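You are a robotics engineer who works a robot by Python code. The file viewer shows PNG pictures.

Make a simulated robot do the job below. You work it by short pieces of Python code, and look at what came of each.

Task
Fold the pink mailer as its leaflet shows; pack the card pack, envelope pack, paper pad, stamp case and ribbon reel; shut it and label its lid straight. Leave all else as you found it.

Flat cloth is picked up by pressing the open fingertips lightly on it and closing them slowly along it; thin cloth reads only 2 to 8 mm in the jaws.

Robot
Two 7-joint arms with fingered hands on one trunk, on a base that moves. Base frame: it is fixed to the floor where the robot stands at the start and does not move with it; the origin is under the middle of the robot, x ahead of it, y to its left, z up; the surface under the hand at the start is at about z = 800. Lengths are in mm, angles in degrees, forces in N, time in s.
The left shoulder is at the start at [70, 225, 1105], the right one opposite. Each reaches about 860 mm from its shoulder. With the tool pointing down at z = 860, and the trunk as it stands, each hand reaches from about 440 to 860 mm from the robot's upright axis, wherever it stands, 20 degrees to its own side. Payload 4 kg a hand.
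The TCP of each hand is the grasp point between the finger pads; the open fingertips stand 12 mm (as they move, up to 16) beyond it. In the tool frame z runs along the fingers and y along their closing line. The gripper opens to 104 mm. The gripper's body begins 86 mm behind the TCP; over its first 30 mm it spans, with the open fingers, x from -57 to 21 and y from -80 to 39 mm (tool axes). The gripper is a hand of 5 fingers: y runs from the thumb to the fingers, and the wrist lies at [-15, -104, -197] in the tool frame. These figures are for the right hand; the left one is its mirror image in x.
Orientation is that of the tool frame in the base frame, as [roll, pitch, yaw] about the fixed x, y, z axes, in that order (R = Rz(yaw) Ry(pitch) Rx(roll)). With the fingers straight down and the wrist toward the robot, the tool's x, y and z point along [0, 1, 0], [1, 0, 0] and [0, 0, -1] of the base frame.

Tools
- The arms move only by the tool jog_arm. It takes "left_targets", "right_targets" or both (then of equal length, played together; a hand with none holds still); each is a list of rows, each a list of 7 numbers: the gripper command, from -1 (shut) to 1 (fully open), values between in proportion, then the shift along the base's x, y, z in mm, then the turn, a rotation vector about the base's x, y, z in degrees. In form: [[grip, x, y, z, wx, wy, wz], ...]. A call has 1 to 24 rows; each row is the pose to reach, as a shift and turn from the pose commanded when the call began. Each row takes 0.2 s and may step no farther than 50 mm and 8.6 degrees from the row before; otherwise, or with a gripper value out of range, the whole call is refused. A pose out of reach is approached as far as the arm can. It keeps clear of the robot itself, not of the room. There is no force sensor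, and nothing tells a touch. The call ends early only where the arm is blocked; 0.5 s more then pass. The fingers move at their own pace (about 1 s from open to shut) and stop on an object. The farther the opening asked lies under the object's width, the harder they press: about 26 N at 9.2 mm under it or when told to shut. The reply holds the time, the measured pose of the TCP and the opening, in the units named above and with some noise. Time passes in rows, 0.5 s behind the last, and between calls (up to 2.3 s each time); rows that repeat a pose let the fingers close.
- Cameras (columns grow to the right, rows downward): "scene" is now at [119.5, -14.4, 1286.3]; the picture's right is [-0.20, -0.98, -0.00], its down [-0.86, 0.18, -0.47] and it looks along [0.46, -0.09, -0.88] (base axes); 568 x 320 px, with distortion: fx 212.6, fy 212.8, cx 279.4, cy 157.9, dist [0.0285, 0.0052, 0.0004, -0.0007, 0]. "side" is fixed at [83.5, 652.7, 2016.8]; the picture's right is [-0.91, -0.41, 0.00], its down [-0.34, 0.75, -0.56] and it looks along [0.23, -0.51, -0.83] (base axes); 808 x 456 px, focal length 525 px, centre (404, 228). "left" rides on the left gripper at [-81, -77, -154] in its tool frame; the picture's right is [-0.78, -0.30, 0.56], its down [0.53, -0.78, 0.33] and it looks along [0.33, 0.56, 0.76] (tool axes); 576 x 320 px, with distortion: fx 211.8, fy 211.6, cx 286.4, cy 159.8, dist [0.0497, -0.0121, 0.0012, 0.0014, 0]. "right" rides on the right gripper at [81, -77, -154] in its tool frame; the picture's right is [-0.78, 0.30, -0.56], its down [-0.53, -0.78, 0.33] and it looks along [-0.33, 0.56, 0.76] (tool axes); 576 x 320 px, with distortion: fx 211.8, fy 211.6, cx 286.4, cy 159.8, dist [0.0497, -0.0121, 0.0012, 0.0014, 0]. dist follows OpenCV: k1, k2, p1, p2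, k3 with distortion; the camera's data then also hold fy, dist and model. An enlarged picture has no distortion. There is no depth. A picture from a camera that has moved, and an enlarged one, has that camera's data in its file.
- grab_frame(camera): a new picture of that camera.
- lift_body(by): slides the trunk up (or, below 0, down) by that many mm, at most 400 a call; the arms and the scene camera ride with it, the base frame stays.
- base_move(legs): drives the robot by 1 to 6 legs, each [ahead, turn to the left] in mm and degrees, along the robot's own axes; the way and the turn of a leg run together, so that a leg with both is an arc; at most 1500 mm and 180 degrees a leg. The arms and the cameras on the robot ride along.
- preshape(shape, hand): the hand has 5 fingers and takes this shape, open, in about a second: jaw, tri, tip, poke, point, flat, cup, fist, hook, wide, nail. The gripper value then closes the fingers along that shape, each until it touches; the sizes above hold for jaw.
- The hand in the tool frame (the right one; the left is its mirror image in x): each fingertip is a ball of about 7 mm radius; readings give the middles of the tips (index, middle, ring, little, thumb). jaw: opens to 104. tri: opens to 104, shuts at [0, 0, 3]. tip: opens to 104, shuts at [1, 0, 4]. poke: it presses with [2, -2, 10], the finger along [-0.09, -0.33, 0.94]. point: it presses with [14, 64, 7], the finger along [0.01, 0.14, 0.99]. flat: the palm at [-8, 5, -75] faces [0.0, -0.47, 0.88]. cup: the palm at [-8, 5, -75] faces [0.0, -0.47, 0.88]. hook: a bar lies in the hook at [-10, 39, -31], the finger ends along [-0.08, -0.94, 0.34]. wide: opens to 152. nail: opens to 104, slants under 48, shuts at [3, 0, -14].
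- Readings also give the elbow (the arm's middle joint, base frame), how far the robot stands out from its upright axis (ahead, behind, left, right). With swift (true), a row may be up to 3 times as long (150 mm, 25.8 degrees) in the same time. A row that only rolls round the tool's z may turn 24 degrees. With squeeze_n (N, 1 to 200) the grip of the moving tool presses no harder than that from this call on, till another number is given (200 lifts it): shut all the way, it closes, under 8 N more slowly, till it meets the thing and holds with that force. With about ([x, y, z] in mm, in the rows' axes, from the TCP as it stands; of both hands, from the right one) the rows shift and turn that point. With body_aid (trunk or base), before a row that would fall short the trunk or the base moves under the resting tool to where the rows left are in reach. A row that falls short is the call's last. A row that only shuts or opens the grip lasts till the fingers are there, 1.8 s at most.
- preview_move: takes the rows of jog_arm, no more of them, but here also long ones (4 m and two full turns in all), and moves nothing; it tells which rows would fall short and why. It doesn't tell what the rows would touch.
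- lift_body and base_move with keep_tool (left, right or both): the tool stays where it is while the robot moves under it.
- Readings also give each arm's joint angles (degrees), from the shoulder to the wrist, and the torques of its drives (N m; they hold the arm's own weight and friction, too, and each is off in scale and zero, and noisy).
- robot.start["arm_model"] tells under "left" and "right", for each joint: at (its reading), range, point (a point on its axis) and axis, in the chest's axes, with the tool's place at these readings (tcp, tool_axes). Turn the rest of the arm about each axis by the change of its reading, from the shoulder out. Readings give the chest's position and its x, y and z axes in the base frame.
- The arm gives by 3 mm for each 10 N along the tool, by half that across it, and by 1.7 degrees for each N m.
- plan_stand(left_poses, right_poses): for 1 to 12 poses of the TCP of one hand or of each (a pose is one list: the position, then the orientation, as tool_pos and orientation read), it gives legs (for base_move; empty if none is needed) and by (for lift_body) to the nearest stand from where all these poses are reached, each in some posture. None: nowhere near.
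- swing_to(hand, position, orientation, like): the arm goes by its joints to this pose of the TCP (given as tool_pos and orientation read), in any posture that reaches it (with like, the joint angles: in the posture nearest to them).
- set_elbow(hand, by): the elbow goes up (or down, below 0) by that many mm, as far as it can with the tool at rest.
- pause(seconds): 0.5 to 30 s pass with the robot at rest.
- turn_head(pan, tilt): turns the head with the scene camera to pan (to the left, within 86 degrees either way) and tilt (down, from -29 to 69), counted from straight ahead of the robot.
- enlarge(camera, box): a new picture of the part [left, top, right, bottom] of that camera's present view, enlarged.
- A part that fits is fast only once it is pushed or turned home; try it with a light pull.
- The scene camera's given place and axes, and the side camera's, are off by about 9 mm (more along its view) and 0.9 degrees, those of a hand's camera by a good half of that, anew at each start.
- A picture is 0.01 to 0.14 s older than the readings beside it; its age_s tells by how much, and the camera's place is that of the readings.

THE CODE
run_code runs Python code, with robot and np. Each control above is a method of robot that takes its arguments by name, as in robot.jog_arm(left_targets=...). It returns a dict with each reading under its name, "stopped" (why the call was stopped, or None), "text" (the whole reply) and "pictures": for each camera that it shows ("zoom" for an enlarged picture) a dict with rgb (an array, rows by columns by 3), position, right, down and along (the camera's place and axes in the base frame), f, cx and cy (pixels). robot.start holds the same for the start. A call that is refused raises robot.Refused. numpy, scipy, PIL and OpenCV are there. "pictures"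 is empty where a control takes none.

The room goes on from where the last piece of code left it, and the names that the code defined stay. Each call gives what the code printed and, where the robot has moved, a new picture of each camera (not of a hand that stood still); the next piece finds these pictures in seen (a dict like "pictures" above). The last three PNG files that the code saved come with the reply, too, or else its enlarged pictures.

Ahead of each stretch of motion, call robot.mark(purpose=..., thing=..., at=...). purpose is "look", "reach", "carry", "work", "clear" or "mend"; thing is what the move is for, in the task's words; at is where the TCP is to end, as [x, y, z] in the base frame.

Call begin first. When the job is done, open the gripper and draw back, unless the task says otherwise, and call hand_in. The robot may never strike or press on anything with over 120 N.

Request:
begin()

```text
The code runs in /workdir/runs/start0.
time_s: 0.0
left_tool_pos: [569.5, 91.3, 971.2]
left_orientation: [-179.9, 0.1, 89.9]
left_finger_gap: 103.5
left_shape: jaw
left_fingertips: [[-6.4, 57.9, 3.1], [11.1, 59.1, 4.1], [28.0, 60.3, -0.3], [42.9, 57.3, -18.0], [0.1, -59.3, 2.6]]
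left_joint angles: [56.4, 11.7, -32.9, 106.1, 22.1, -115.1, 38.8]
left_joint torques: [16.11, -0.97, 3.93, 2.81, -0.37, 0.67, 0.1]
left_elbow: [348.7, 281.1, 938.3]
right_tool_pos: [402.3, -334.8, 1017.3]
right_orientation: [179.9, 0.1, 90.0]
right_finger_gap: 103.6
right_shape: jaw
right_fingertips: [[5.7, 58.1, 3.0], [-11.4, 59.3, 4.3], [-27.9, 59.6, -0.3], [-42.4, 57.1, -18.9], [-0.2, -59.1, 1.8]]
right_joint angles: [16.8, 124.5, -8.8, 135.0, 94.1, -45.5, 47.0]
right_joint torques: [4.85, 8.54, 5.22, -3.54, -0.32, 0.53, -0.02]
right_elbow: [36.9, -501.3, 1286.8]
trunk travel left (down, up): [-600.0, 340.0]
robot x, y, heading: [2.2, -3.0, -0.2]
stands out: [645.0, 270.0, 350.0, 580.0]
chest position: [0.4, -0.4, 1104.5]
chest axes: [[1.0, 0.0, -0.0001], [0.0, 1.0, 0.0001], [0.0001, -0.0001, 1.0]]
head pan, tilt: [-11.6, 61.7]
at 0 s; pictures: scene, right, left, side
```

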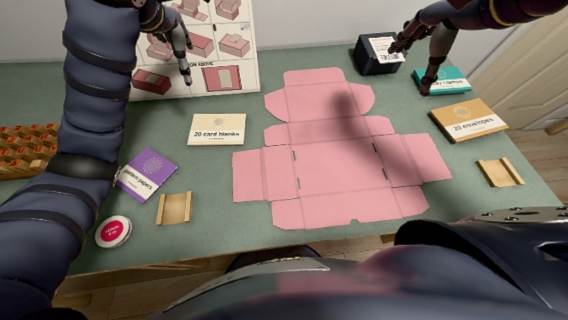

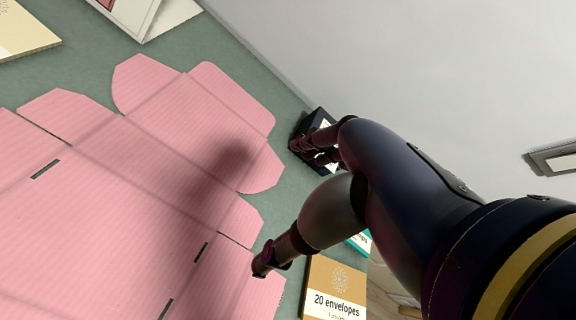

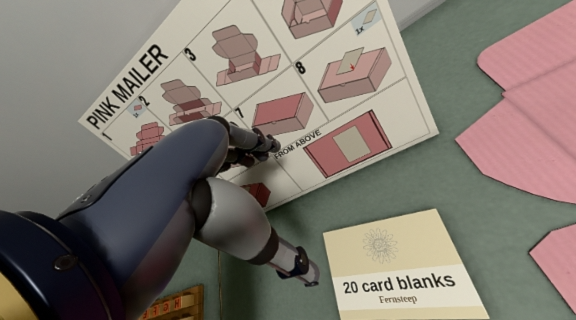

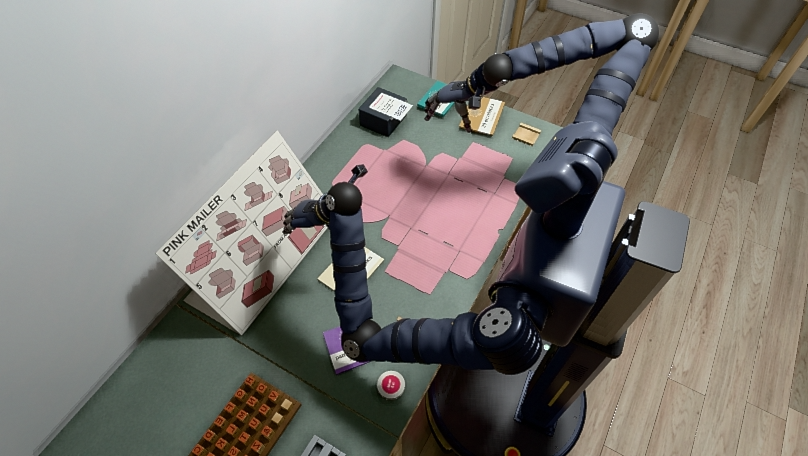

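```python
from PIL import Image
import json, cv2
def save(p, name, scale=1):
    im = Image.fromarray(p['rgb'] if isinstance(p, dict) else p)
    if scale!=1: im = im.resize((int(im.width*scale), int(im.height*scale)), Image.LANCZOS)
    im.save(name)
print(robot.start.keys())
print(json.dumps(robot.start['arm_model'], default=lambda o: np.array(o).tolist()))
r = robot.enlarge(camera='side', box=[150,120,340,340]); z1 = r['pictures']['zoom']; print(z1['rgb'].shape); save(z1,'a.png')
print({k:v for k,v in z1.items() if k!='rgb'})
r = robot.enlarge(camera='left', box=[70,0,450,210]); z2=r['pictures']['zoom']; save(z2,'b.png')
r = robot.enlarge(camera='side', box=[320,60,560,310]); z3=r['pictures']['zoom']; save(z3,'c.png')
```

```text
dict_keys(['stopped', 'text', 'time_s', 'left_tool_pos', 'left_orientation', 'left_finger_gap', 'left_shape', 'left_fingertips', 'left_joint angles', 'left_joint torques', 'left_elbow', 'right_tool_pos', 'right_orientation', 'right_finger_gap', 'right_shape', 'right_fingertips', 'right_joint angles', 'right_joint torques', 'right_elbow', 'trunk travel left (down, up)', 'robot x, y, heading', 'stands out', 'chest position', 'chest axes', 'head pan, tilt', 'pictures', 'arm_model'])
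{"left": {"at": [56.41, 11.72, -32.86, 106.07, 22.14, -115.13, 38.76], "range": [[-66.0, 170.0], [-23.0, 147.0], [-147.0, 147.0], [2.0, 144.0], [-164.0, 164.0], [-115.0, 115.0], [-172.0, 172.0]], "point": [[69.8, 155.1, 0.1], [69.8, 225.1, 0.1], [150.6, 245.2, -53.6], [350.2, 281.5, -165.9], [399.6, 226.3, -97.0], [464.7, 106.8, 64.0], [497.7, 106.8, 20.1]], "axis": [[0.0, -1.0, 0.0001], [0.5531, 0.0001, 0.8331], [-0.8158, -0.2031, 0.5416], [-0.158, -0.8225, -0.5464], [-0.3088, 0.5667, -0.7638], [-0.4998, -0.78, -0.3766], [-0.6014, -0.0004, 0.7989]], "slides": [false, false, false, false, false, false, false], "tcp": [569.0, 91.9, -133.3], "tool_axes": [[-0.0005, 1.0, 0.0001], [1.0, 0.0005, -0.0005], [-0.0005, 0.0001, -1.0]]}, "right": {"at": [16.79, 124.48, -8.83, 135.0, 94.07, -45.5, 46.99], "range": [[-66.0, 170.0], [-23.0, 147.0], [-147.0, 147.0], [2.0, 144.0], [-164.0, 164.0], [-115.0, 115.0], [-172.0, 172.0]], "point": [[69.8, -154.9, 0.1], [69.8, -224.9, 0.1], [53.6, -306.5, 53.8], [35.5, -498.6, 182.3], [127.5, -459.8, 165.8], [298.3, -349.9, 109.5], [331.4, -349.9, 65.6]], "axis": [[0.0, -1.0, 0.0001], [-0.9573, 0.0, -0.2891], [-0.1637, -0.8242, 0.5421], [-0.0885, 0.5596, 0.824], [0.8105, 0.5214, -0.2669], [0.5838, -0.6823, 0.44], [0.6018, -0.0001, -0.7987]], "slides": [false, false, false, false, false, false, false], "tcp": [402.7, -334.9, -87.7], "tool_axes": [[0.0002, 1.0, 0.0], [1.0, -0.0002, -0.0001], [-0.0001, 0.0, -1.0]]}}
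(456, 808, 3)
{'position': array([  83.5,  652.7, 2016.8]), 'right': array([-0.9102, -0.4143,  0.    ]), 'down': array([-0.3424,  0.7521, -0.5631]), 'along': array([ 0.2333, -0.5125, -0.8264]), 'f': 1088.5, 'cx': 733.6, 'cy': 223.9, 'age_s': 0.026}
at 0 s; pictures: a.png, b.png, c.png
```

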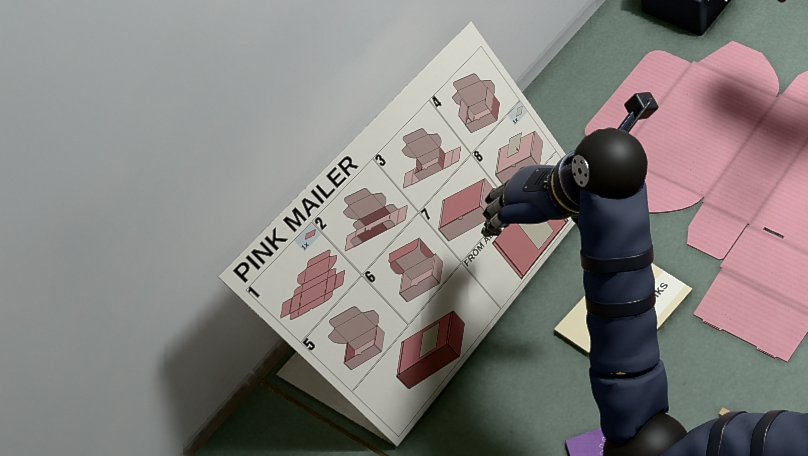

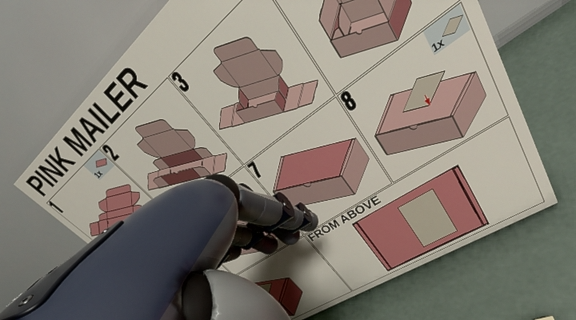

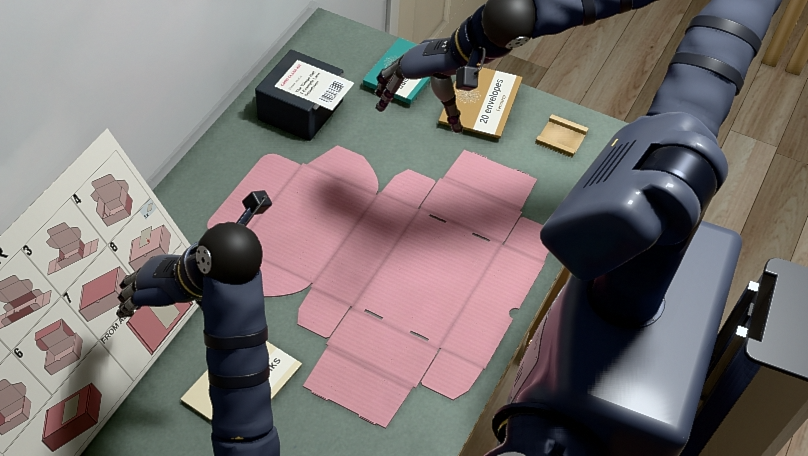

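```python
def zoom(cam, box, name=None, scale=1):
    r = robot.enlarge(camera=cam, box=box); z=r['pictures']['zoom']
    if name: save(z,name,scale)
    return z
def rot_save(z, name, ang, scale=1.3):
    im = Image.fromarray(z['rgb']).rotate(ang, Image.BICUBIC, expand=True)
    im = im.resize((int(im.width*scale), int(im.height*scale)), Image.LANCZOS); im.save(name)
z=zoom('side',[160,200,260,276]); rot_save(z,'a.png',-40)
z=zoom('side',[222,145,322,221]); rot_save(z,'b.png',-40)
z=zoom('side',[195,228,295,308]); rot_save(z,'c.png',-40)
```

```text
at 0 s; pictures: a.png, b.png, c.png
```

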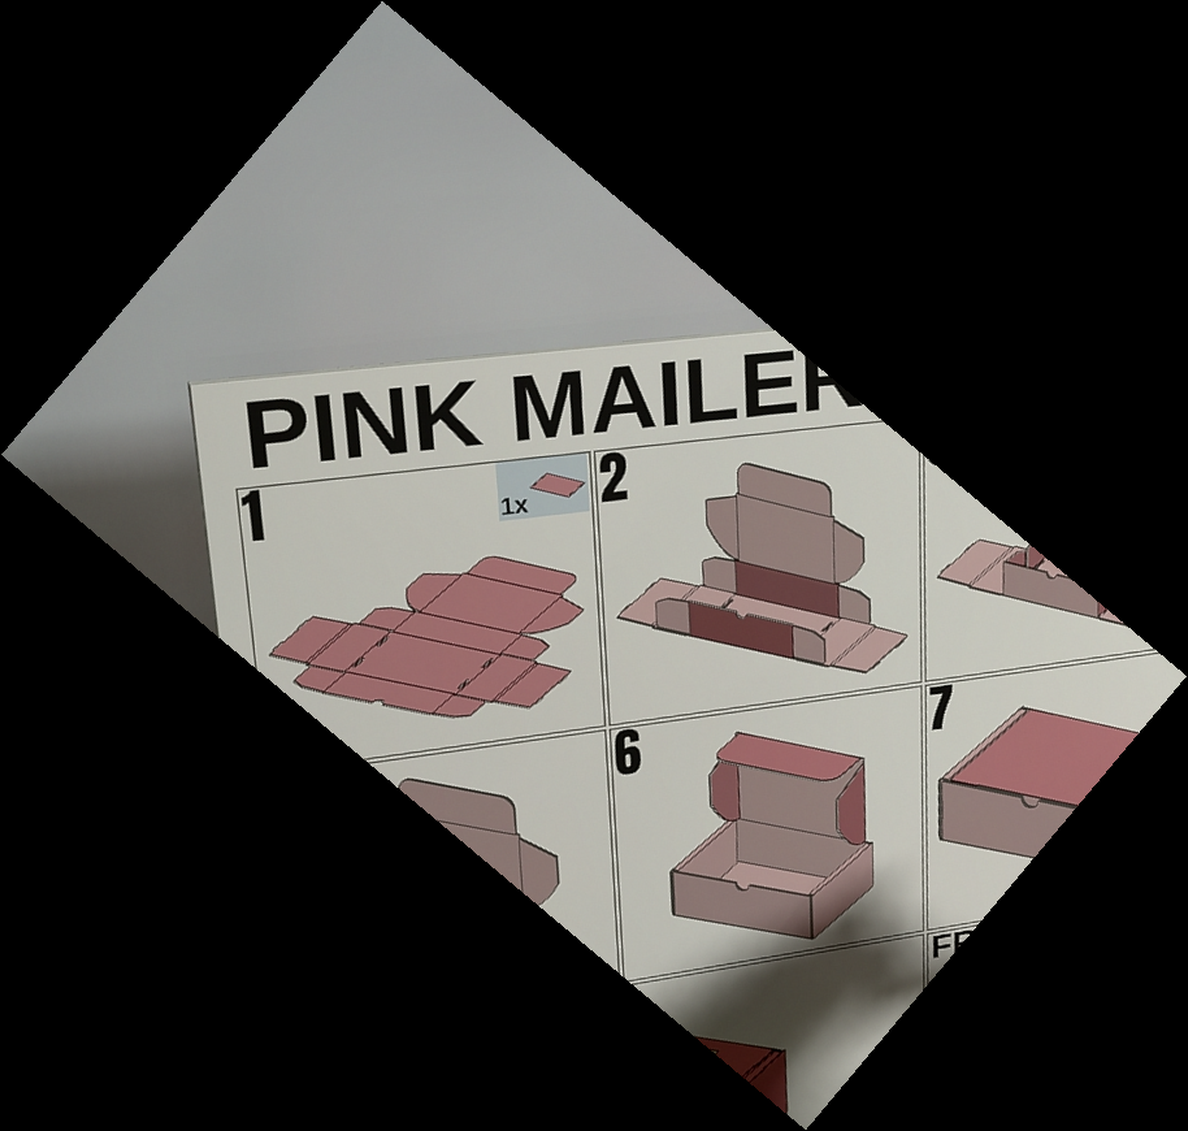

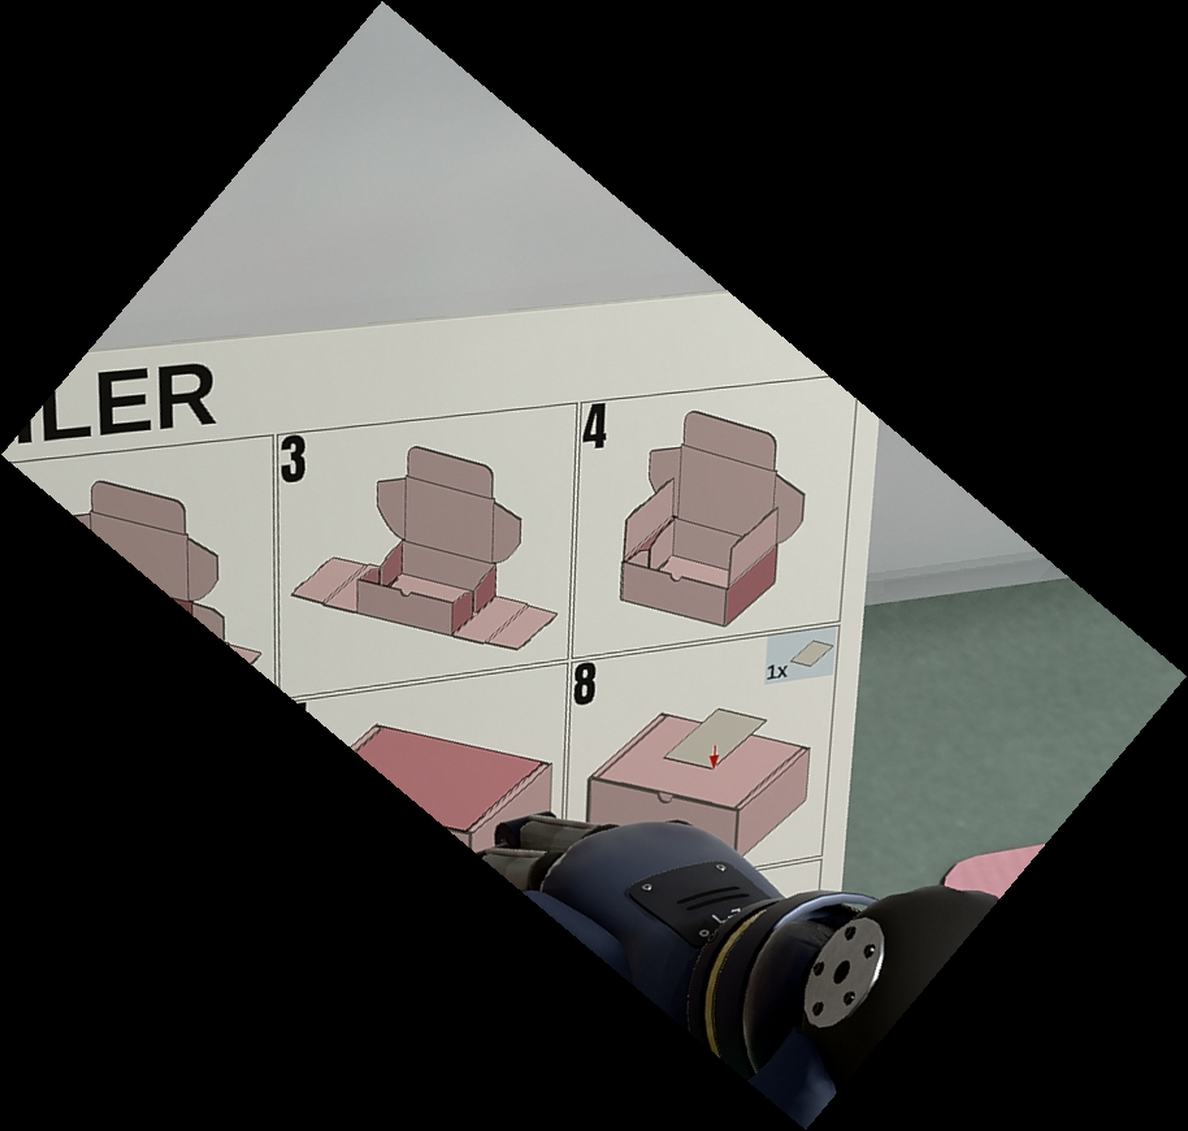

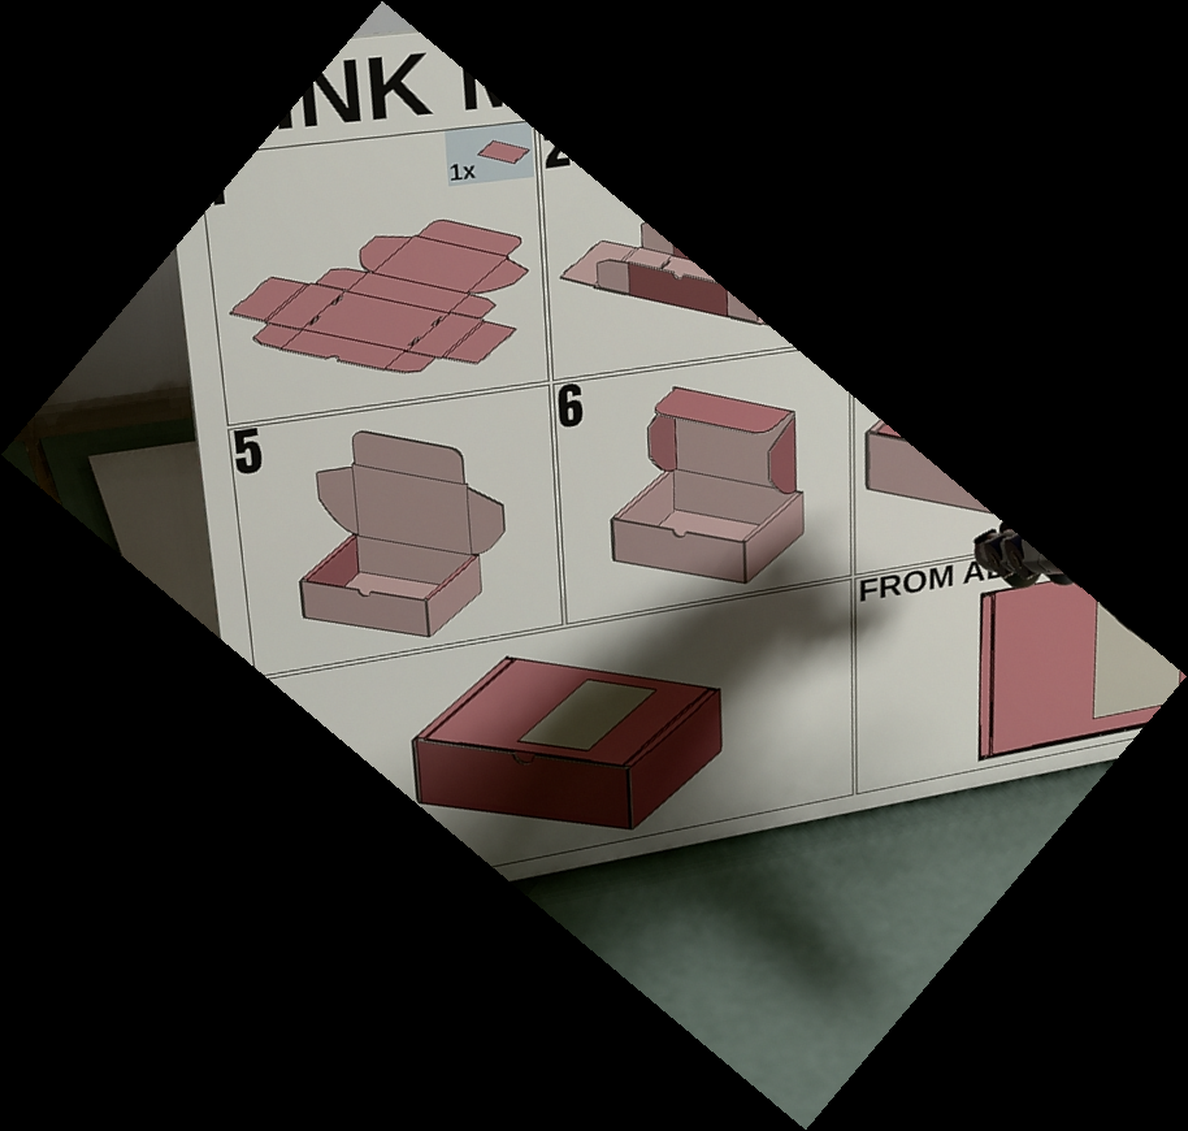

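```python
S0 = robot.start['pictures']
for k in S0: print(k, {a:b for a,b in S0[k].items() if a!='rgb'})
zs1=zoom('scene',[215,55,465,240],'a.png',2)
zs2=zoom('scene',[335,20,535,200],'b.png',2)
zs3=zoom('scene',[80,100,260,260],'c.png',2)
for z in (zs1,zs2,zs3): print(z['rgb'].shape,{a:b for a,b in z.items() if a!='rgb'})
```

```text
scene {'position': array([ 119.5,  -14.4, 1286.3]), 'right': array([-2.004e-01, -9.797e-01, -1.000e-04]), 'down': array([-0.8626,  0.1765, -0.474 ]), 'along': array([ 0.4644, -0.0949, -0.8805]), 'f': 212.6, 'cx': 279.4, 'cy': 157.9, 'fy': 212.8, 'dist': array([ 0.0285,  0.0052,  0.0004, -0.0007,  0.    ]), 'model': 'radial', 'age_s': 0.03}
right {'position': array([ 327.5, -254.3, 1171.8]), 'right': array([ 0.2969, -0.7756,  0.557 ]), 'down': array([-0.7768, -0.5354, -0.3316]), 'along': array([ 0.5554, -0.3341, -0.7614]), 'f': 211.8, 'cx': 286.4, 'cy': 159.8, 'fy': 211.6, 'dist': array([ 0.0497, -0.0121,  0.0012,  0.0014,  0.    ]), 'model': 'radial', 'age_s': 0.051}
left {'position': array([ 492.7,    9.6, 1124.4]), 'right': array([-0.2957, -0.7758, -0.5575]), 'down': array([-0.7773,  0.5346, -0.3318]), 'along': array([ 0.5554,  0.3352, -0.7611]), 'f': 211.8, 'cx': 286.4, 'cy': 159.8, 'fy': 211.6, 'dist': array([ 0.0497, -0.0121,  0.0012,  0.0014,  0.    ]), 'model': 'radial', 'age_s': 0.038}
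side {'position': array([  83.5,  652.7, 2016.8]), 'right': array([-0.9102, -0.4143,  0.    ]), 'down': array([-0.3424,  0.7521, -0.5631]), 'along': array([ 0.2333, -0.5125, -0.8264]), 'f': 525.1, 'cx': 404.0, 'cy': 228.0, 'age_s': 0.026}
(319, 568, 3) {'position': array([ 119.5,  -14.4, 1286.3]), 'right': array([-2.004e-01, -9.797e-01, -1.000e-04]), 'down': array([-0.8626,  0.1765, -0.474 ]), 'along': array([ 0.4644, -0.0949, -0.8805]), 'f': 369.8, 'cx': 181.8, 'cy': 177.2, 'age_s': 0.03}
(319, 568, 3) {'position': array([ 119.5,  -14.4, 1286.3]), 'right': array([-2.004e-01, -9.797e-01, -1.000e-04]), 'down': array([-0.8626,  0.1765, -0.474 ]), 'along': array([ 0.4644, -0.0949, -0.8805]), 'f': 381.4, 'cx': 57.6, 'cy': 243.8, 'age_s': 0.03}
(319, 568, 3) {'position': array([ 119.5,  -14.4, 1286.3]), 'right': array([-2.004e-01, -9.797e-01, -1.000e-04]), 'down': array([-0.8626,  0.1765, -0.474 ]), 'along': array([ 0.4644, -0.0949, -0.8805]), 'f': 426.9, 'cx': 497.7, 'cy': 115.7, 'age_s': 0.03}
at 0 s; pictures: a.png, b.png, c.png
```

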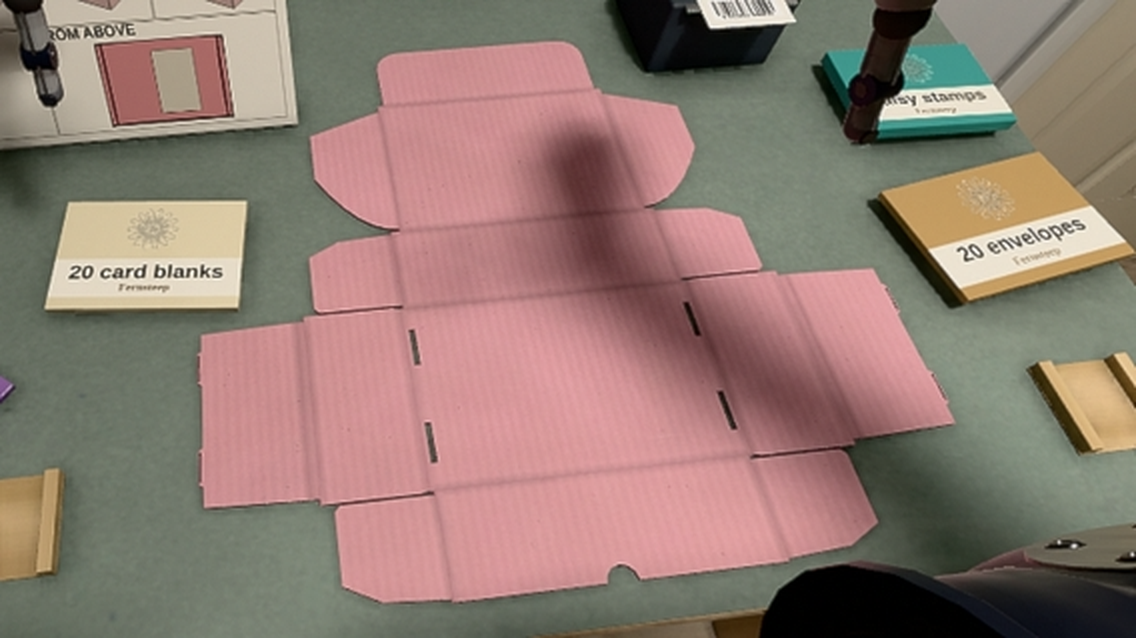

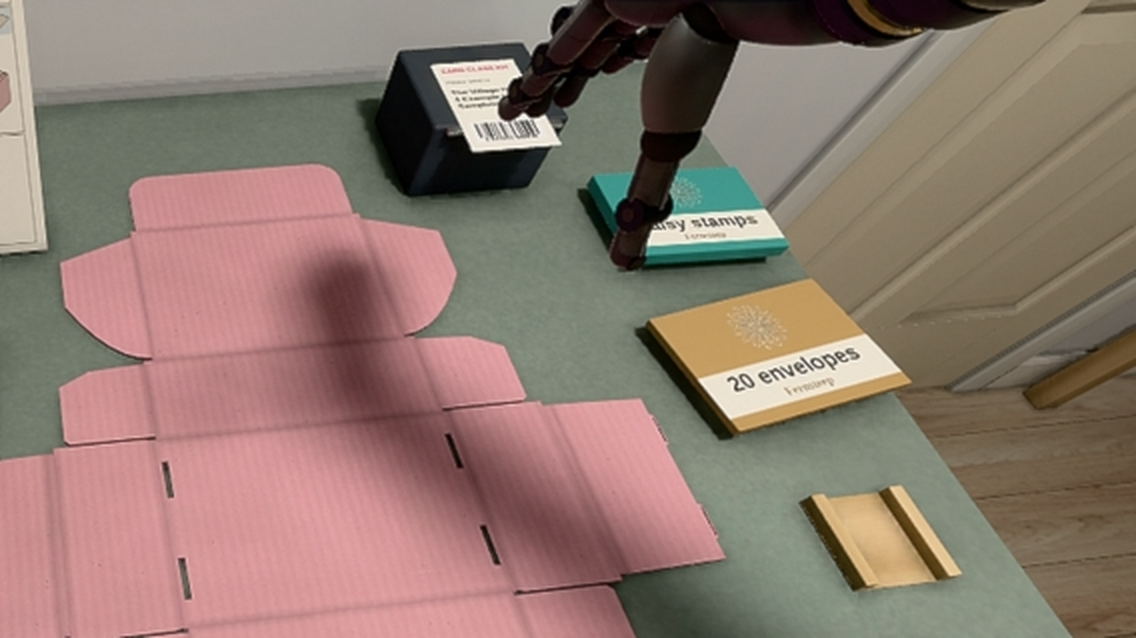

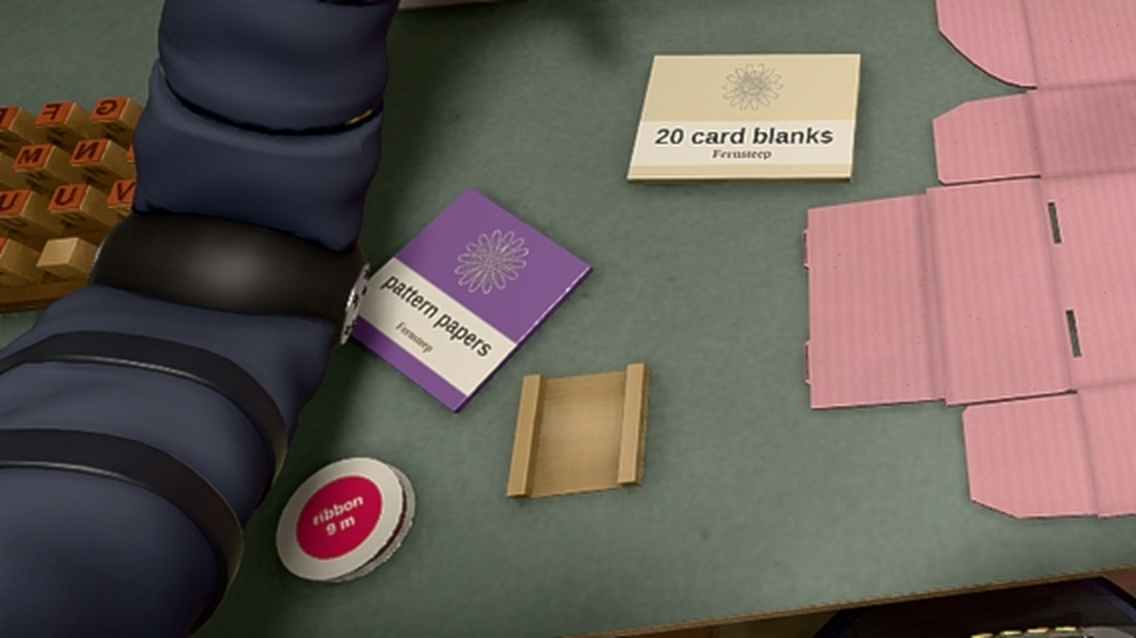

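```python
def ray(p,u,v):
    x=(u-p['cx'])/p['f']; y=(v-p['cy'])/p.get('fy',p['f'])
    if 'dist' in p and p['dist'] is not None:
        K=np.array([[p['f'],0,p['cx']],[0,p.get('fy',p['f']),p['cy']],[0,0,1.]])
        x,y=cv2.undistortPoints(np.array([[[u,v]]],float),K,np.array(p['dist'],float))[0,0]
    d=np.array(p['along'])+x*np.array(p['right'])+y*np.array(p['down'])
    return np.array(p['position'],float), d/np.linalg.norm(d)
def onz(p,u,v,z=800):
    o,d=ray(p,u,v); return o+d*(z-o[2])/d[2]
def proj(p,P):
    P=np.asarray(P,float); d=P-np.array(p['position'])
    zz=d@np.array(p['along']); x=(d@np.array(p['right']))/zz; y=(d@np.array(p['down']))/zz
    if 'dist' in p and p['dist'] is not None:
        k1,k2,p1,p2,k3=p['dist']; r2=x*x+y*y; f=1+k1*r2+k2*r2**2+k3*r2**3
        x,y=x*f+2*p1*x*y+p2*(r2+2*x*x), y*f+p1*(r2+2*y*y)+2*p2*x*y
    return np.stack([p['cx']+p['f']*x, p['cy']+p.get('fy',p['f'])*y],-1)
def tri(*obs):
    A=np.zeros((3,3)); b=np.zeros(3); rs=[]
    for p,u,v in obs:
        o,d=ray(p,u,v); M=np.eye(3)-np.outer(d,d); A+=M; b+=M@o; rs.append((o,M))
    X=np.linalg.solve(A,b); return X,[float(np.linalg.norm(M@(X-o))) for o,M in rs]
from PIL import ImageDraw
def ortho(p,x0,x1,y0,y1,z=800,s=1.5,name=None,grid=50):
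    xs=np.arange(x1,x0,-1/s); ys=np.arange(y1,y0,-1/s)
    X,Y=np.meshgrid(xs,ys,indexing='ij'); uv=proj(p,np.stack([X,Y,np.full_like(X,z)],-1)).astype(np.float32)
    im=cv2.remap(p['rgb'],uv[...,0],uv[...,1],cv2.INTER_CUBIC)
    if name:
        I=Image.fromarray(im); D=ImageDraw.Draw(I,'RGBA')
        if grid:
            for x in range(int(np.ceil(x0/grid)*grid),int(x1)+1,grid): D.line([(0,(x1-x)*s),(I.width,(x1-x)*s)],fill=(0,255,255,70)); D.text((2,(x1-x)*s),str(x),fill=(255,255,0))
            for y in range(int(np.ceil(y0/grid)*grid),int(y1)+1,grid): D.line([((y1-y)*s,0),((y1-y)*s,I.height)],fill=(0,255,255,70)); D.text(((y1-y)*s+2,2),str(y),fill=(255,255,0))
        I.save(name)
    return im
ortho(S0['scene'],100,850,-650,550,s=1.1,name='a.png')
ortho(S0['side'],100,850,-650,550,s=1.1,name='b.png')
ortho(S0['right'],100,850,-650,550,s=1.1,name='c.png');
```

```text
at 0 s; pictures: a.png, b.png, c.png
```

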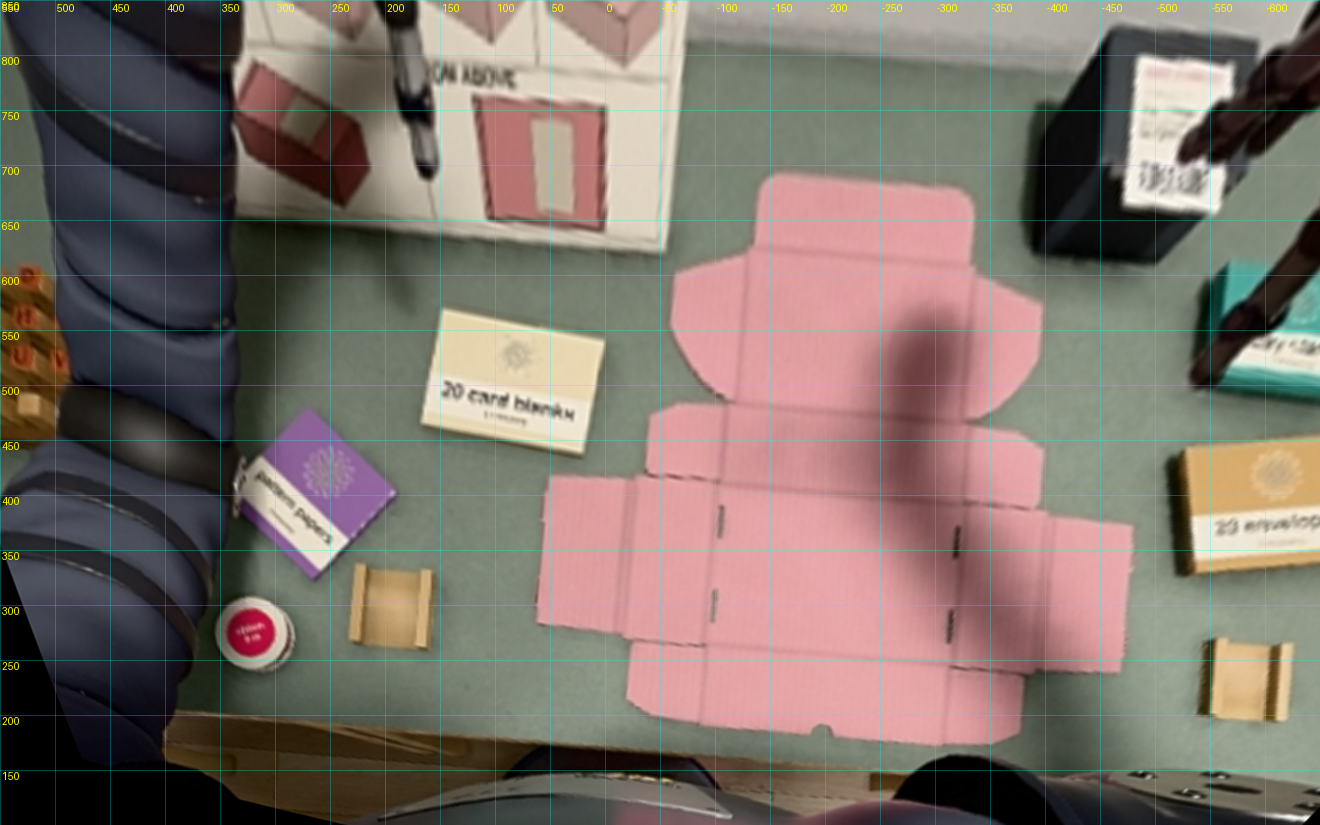

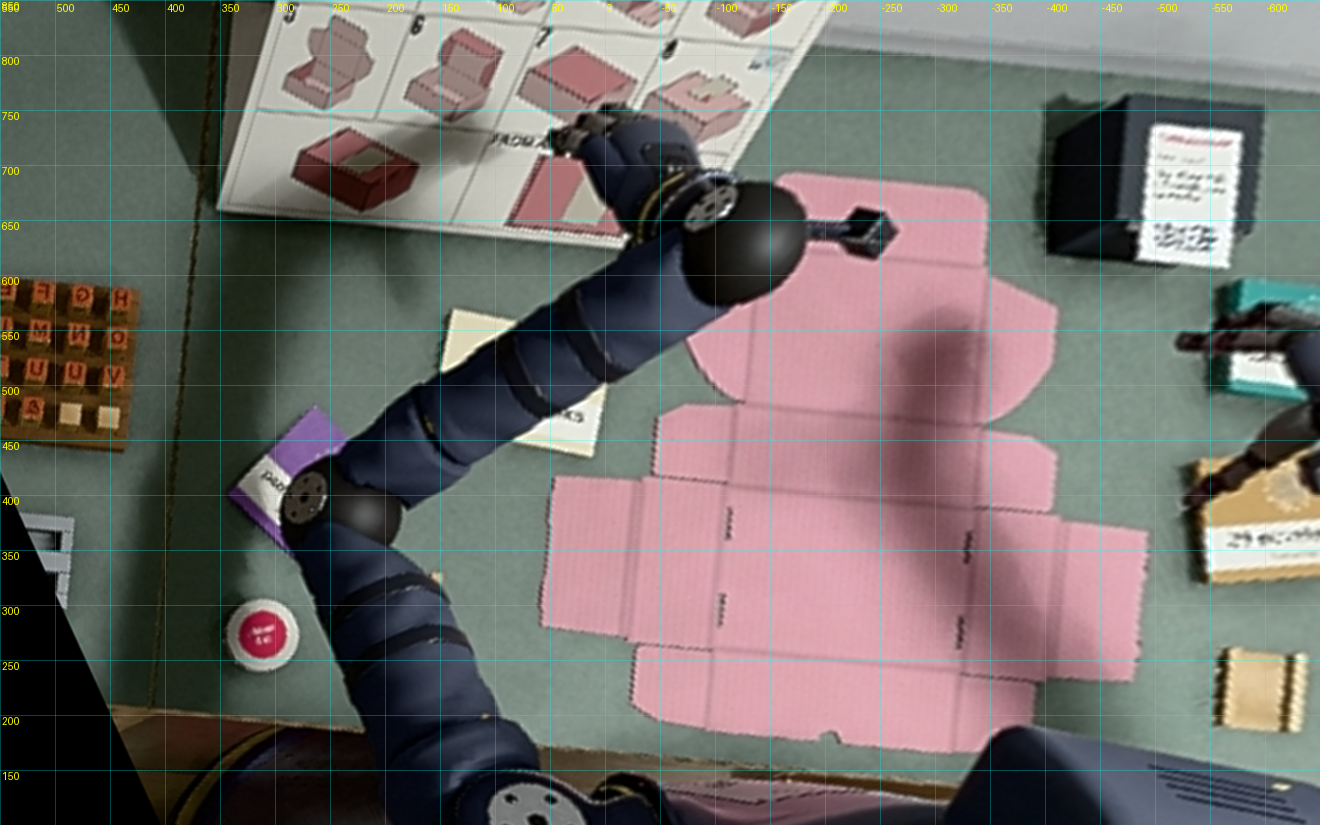

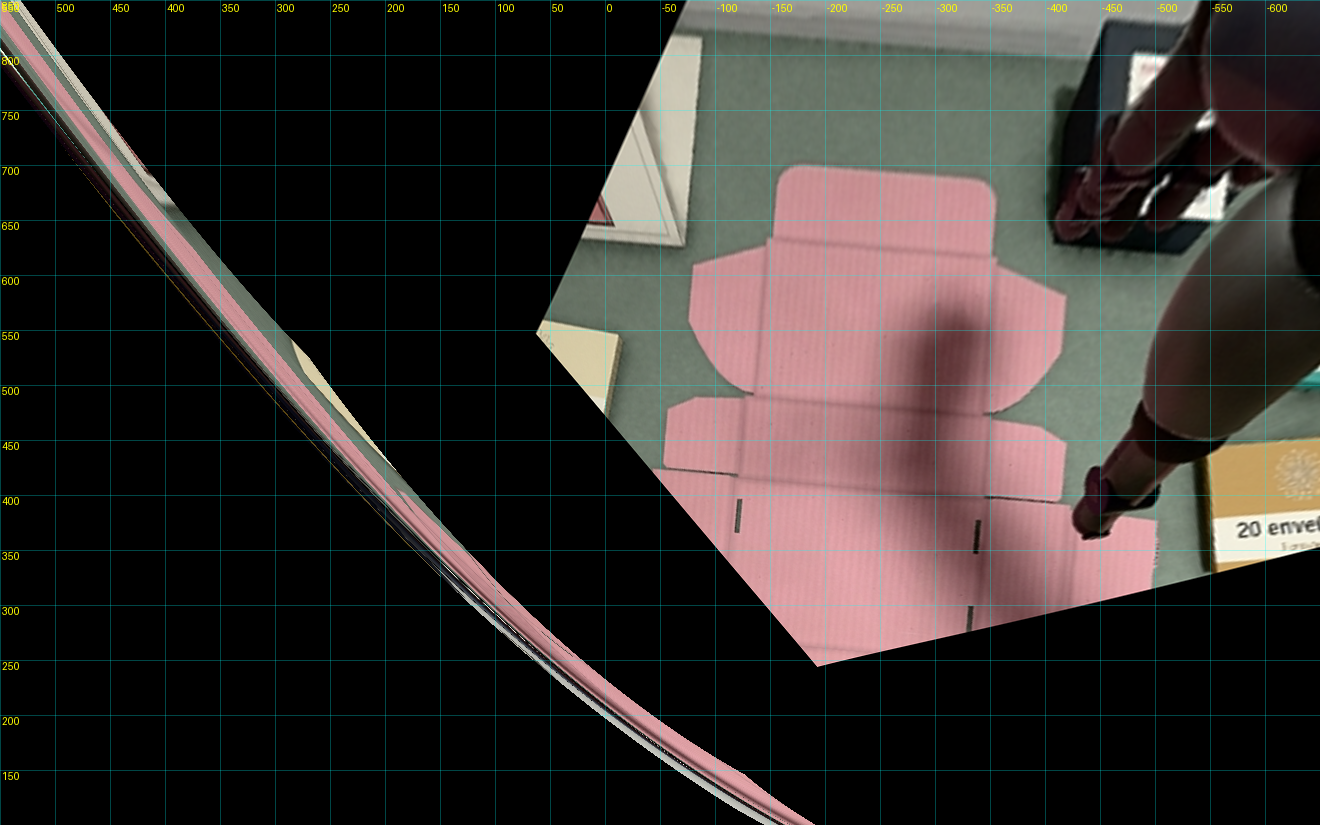

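```python
za=zoom('side',[490,95,560,150],'a.png',1.5)
zb=zoom('side',[375,235,475,300],'b.png',1.5)
zc=zoom('side',[350,75,470,140],'c.png',1.5)
```

```text
at 0 s; pictures: a.png, b.png, c.png
```

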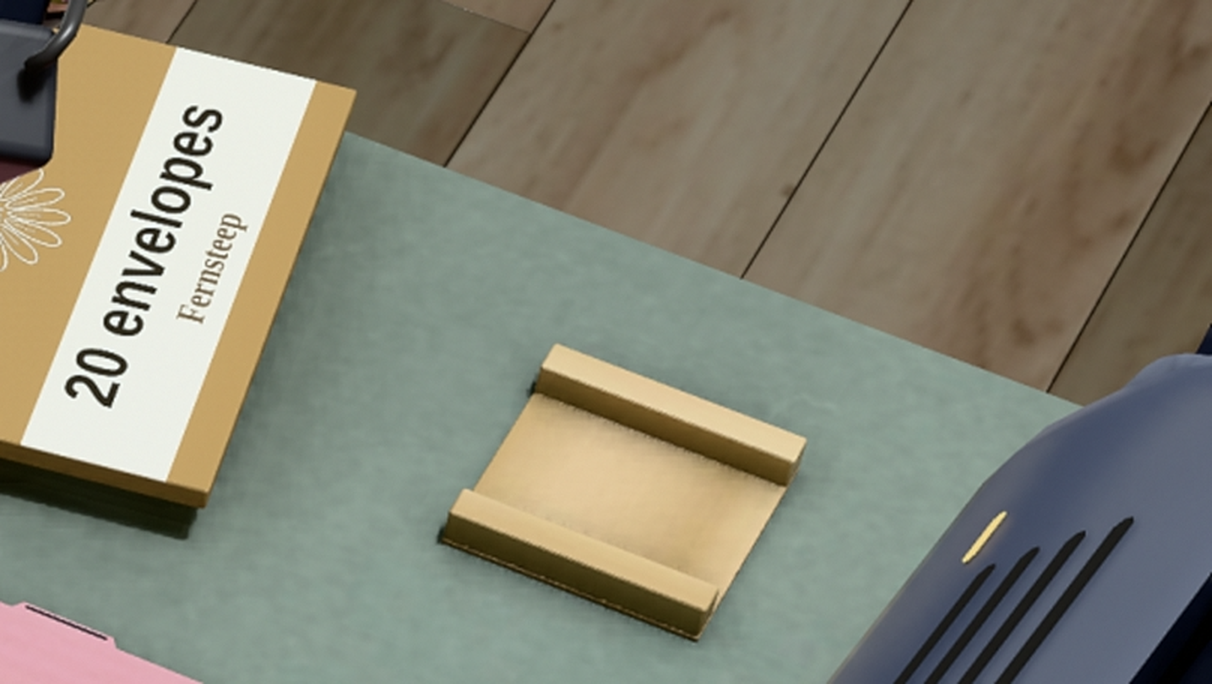

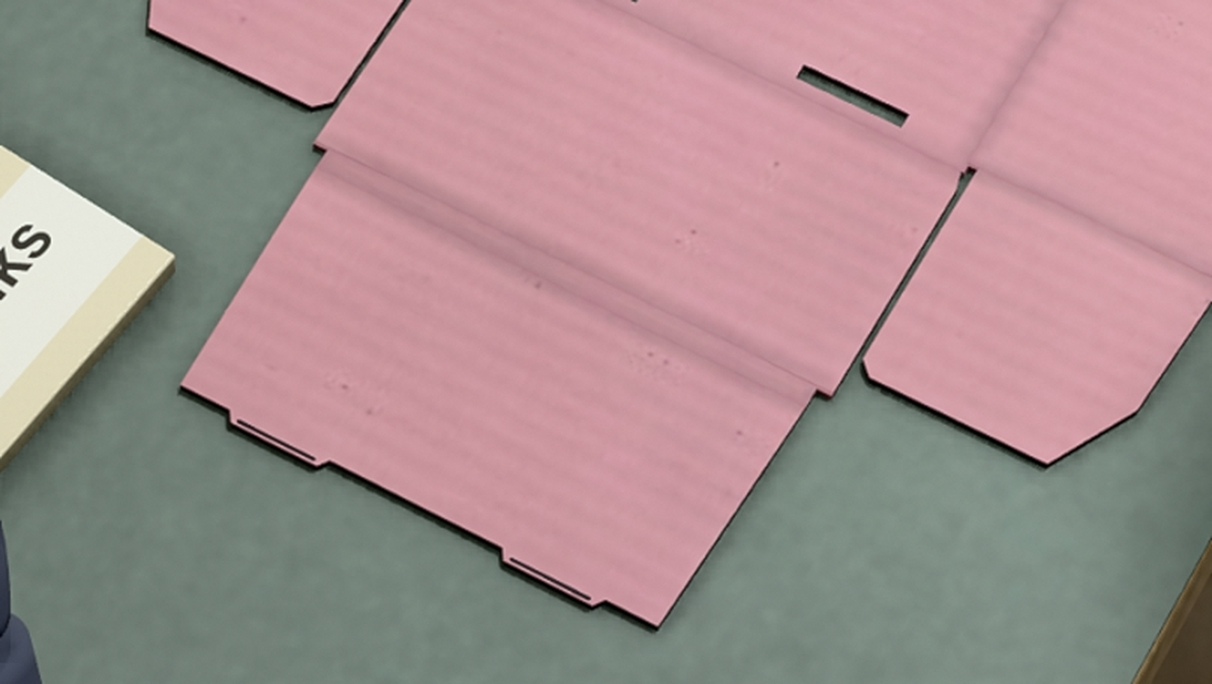

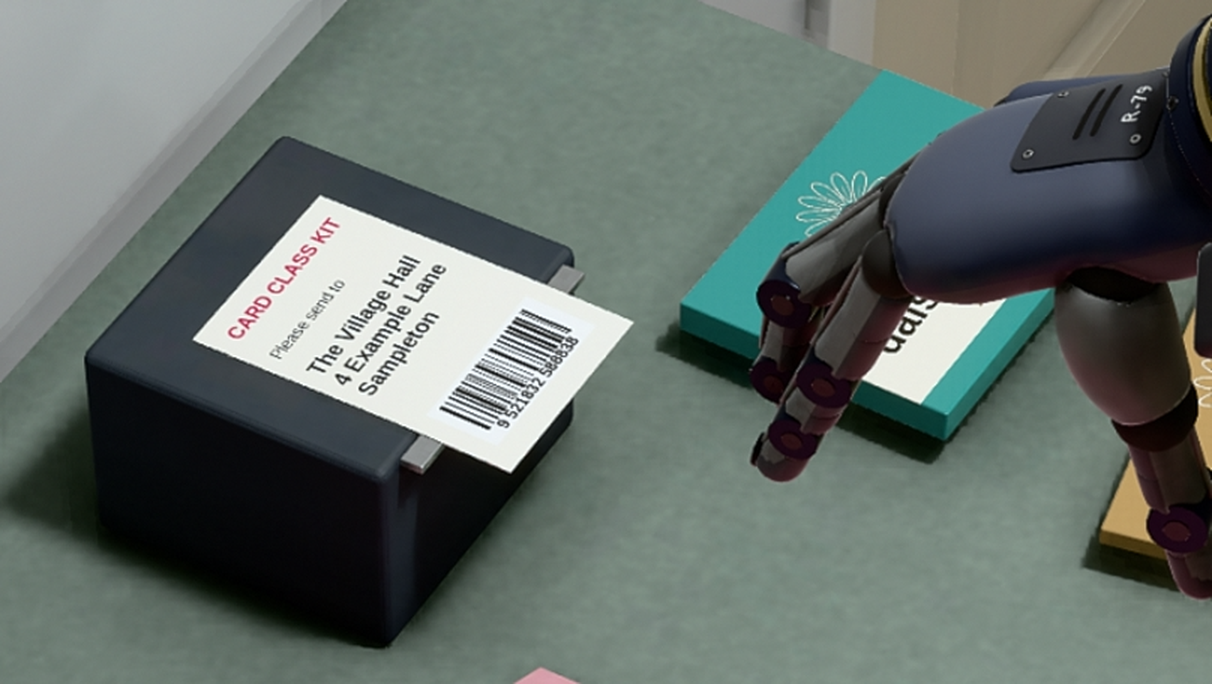

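```python
za=zoom('scene',[225,140,320,235],'a.png',2)
zb=zoom('right',[170,180,330,320],'b.png',2)
zc=zoom('scene',[365,120,465,225],'c.png',2)
```

```text
at 0 s; pictures: a.png, b.png, c.png
```

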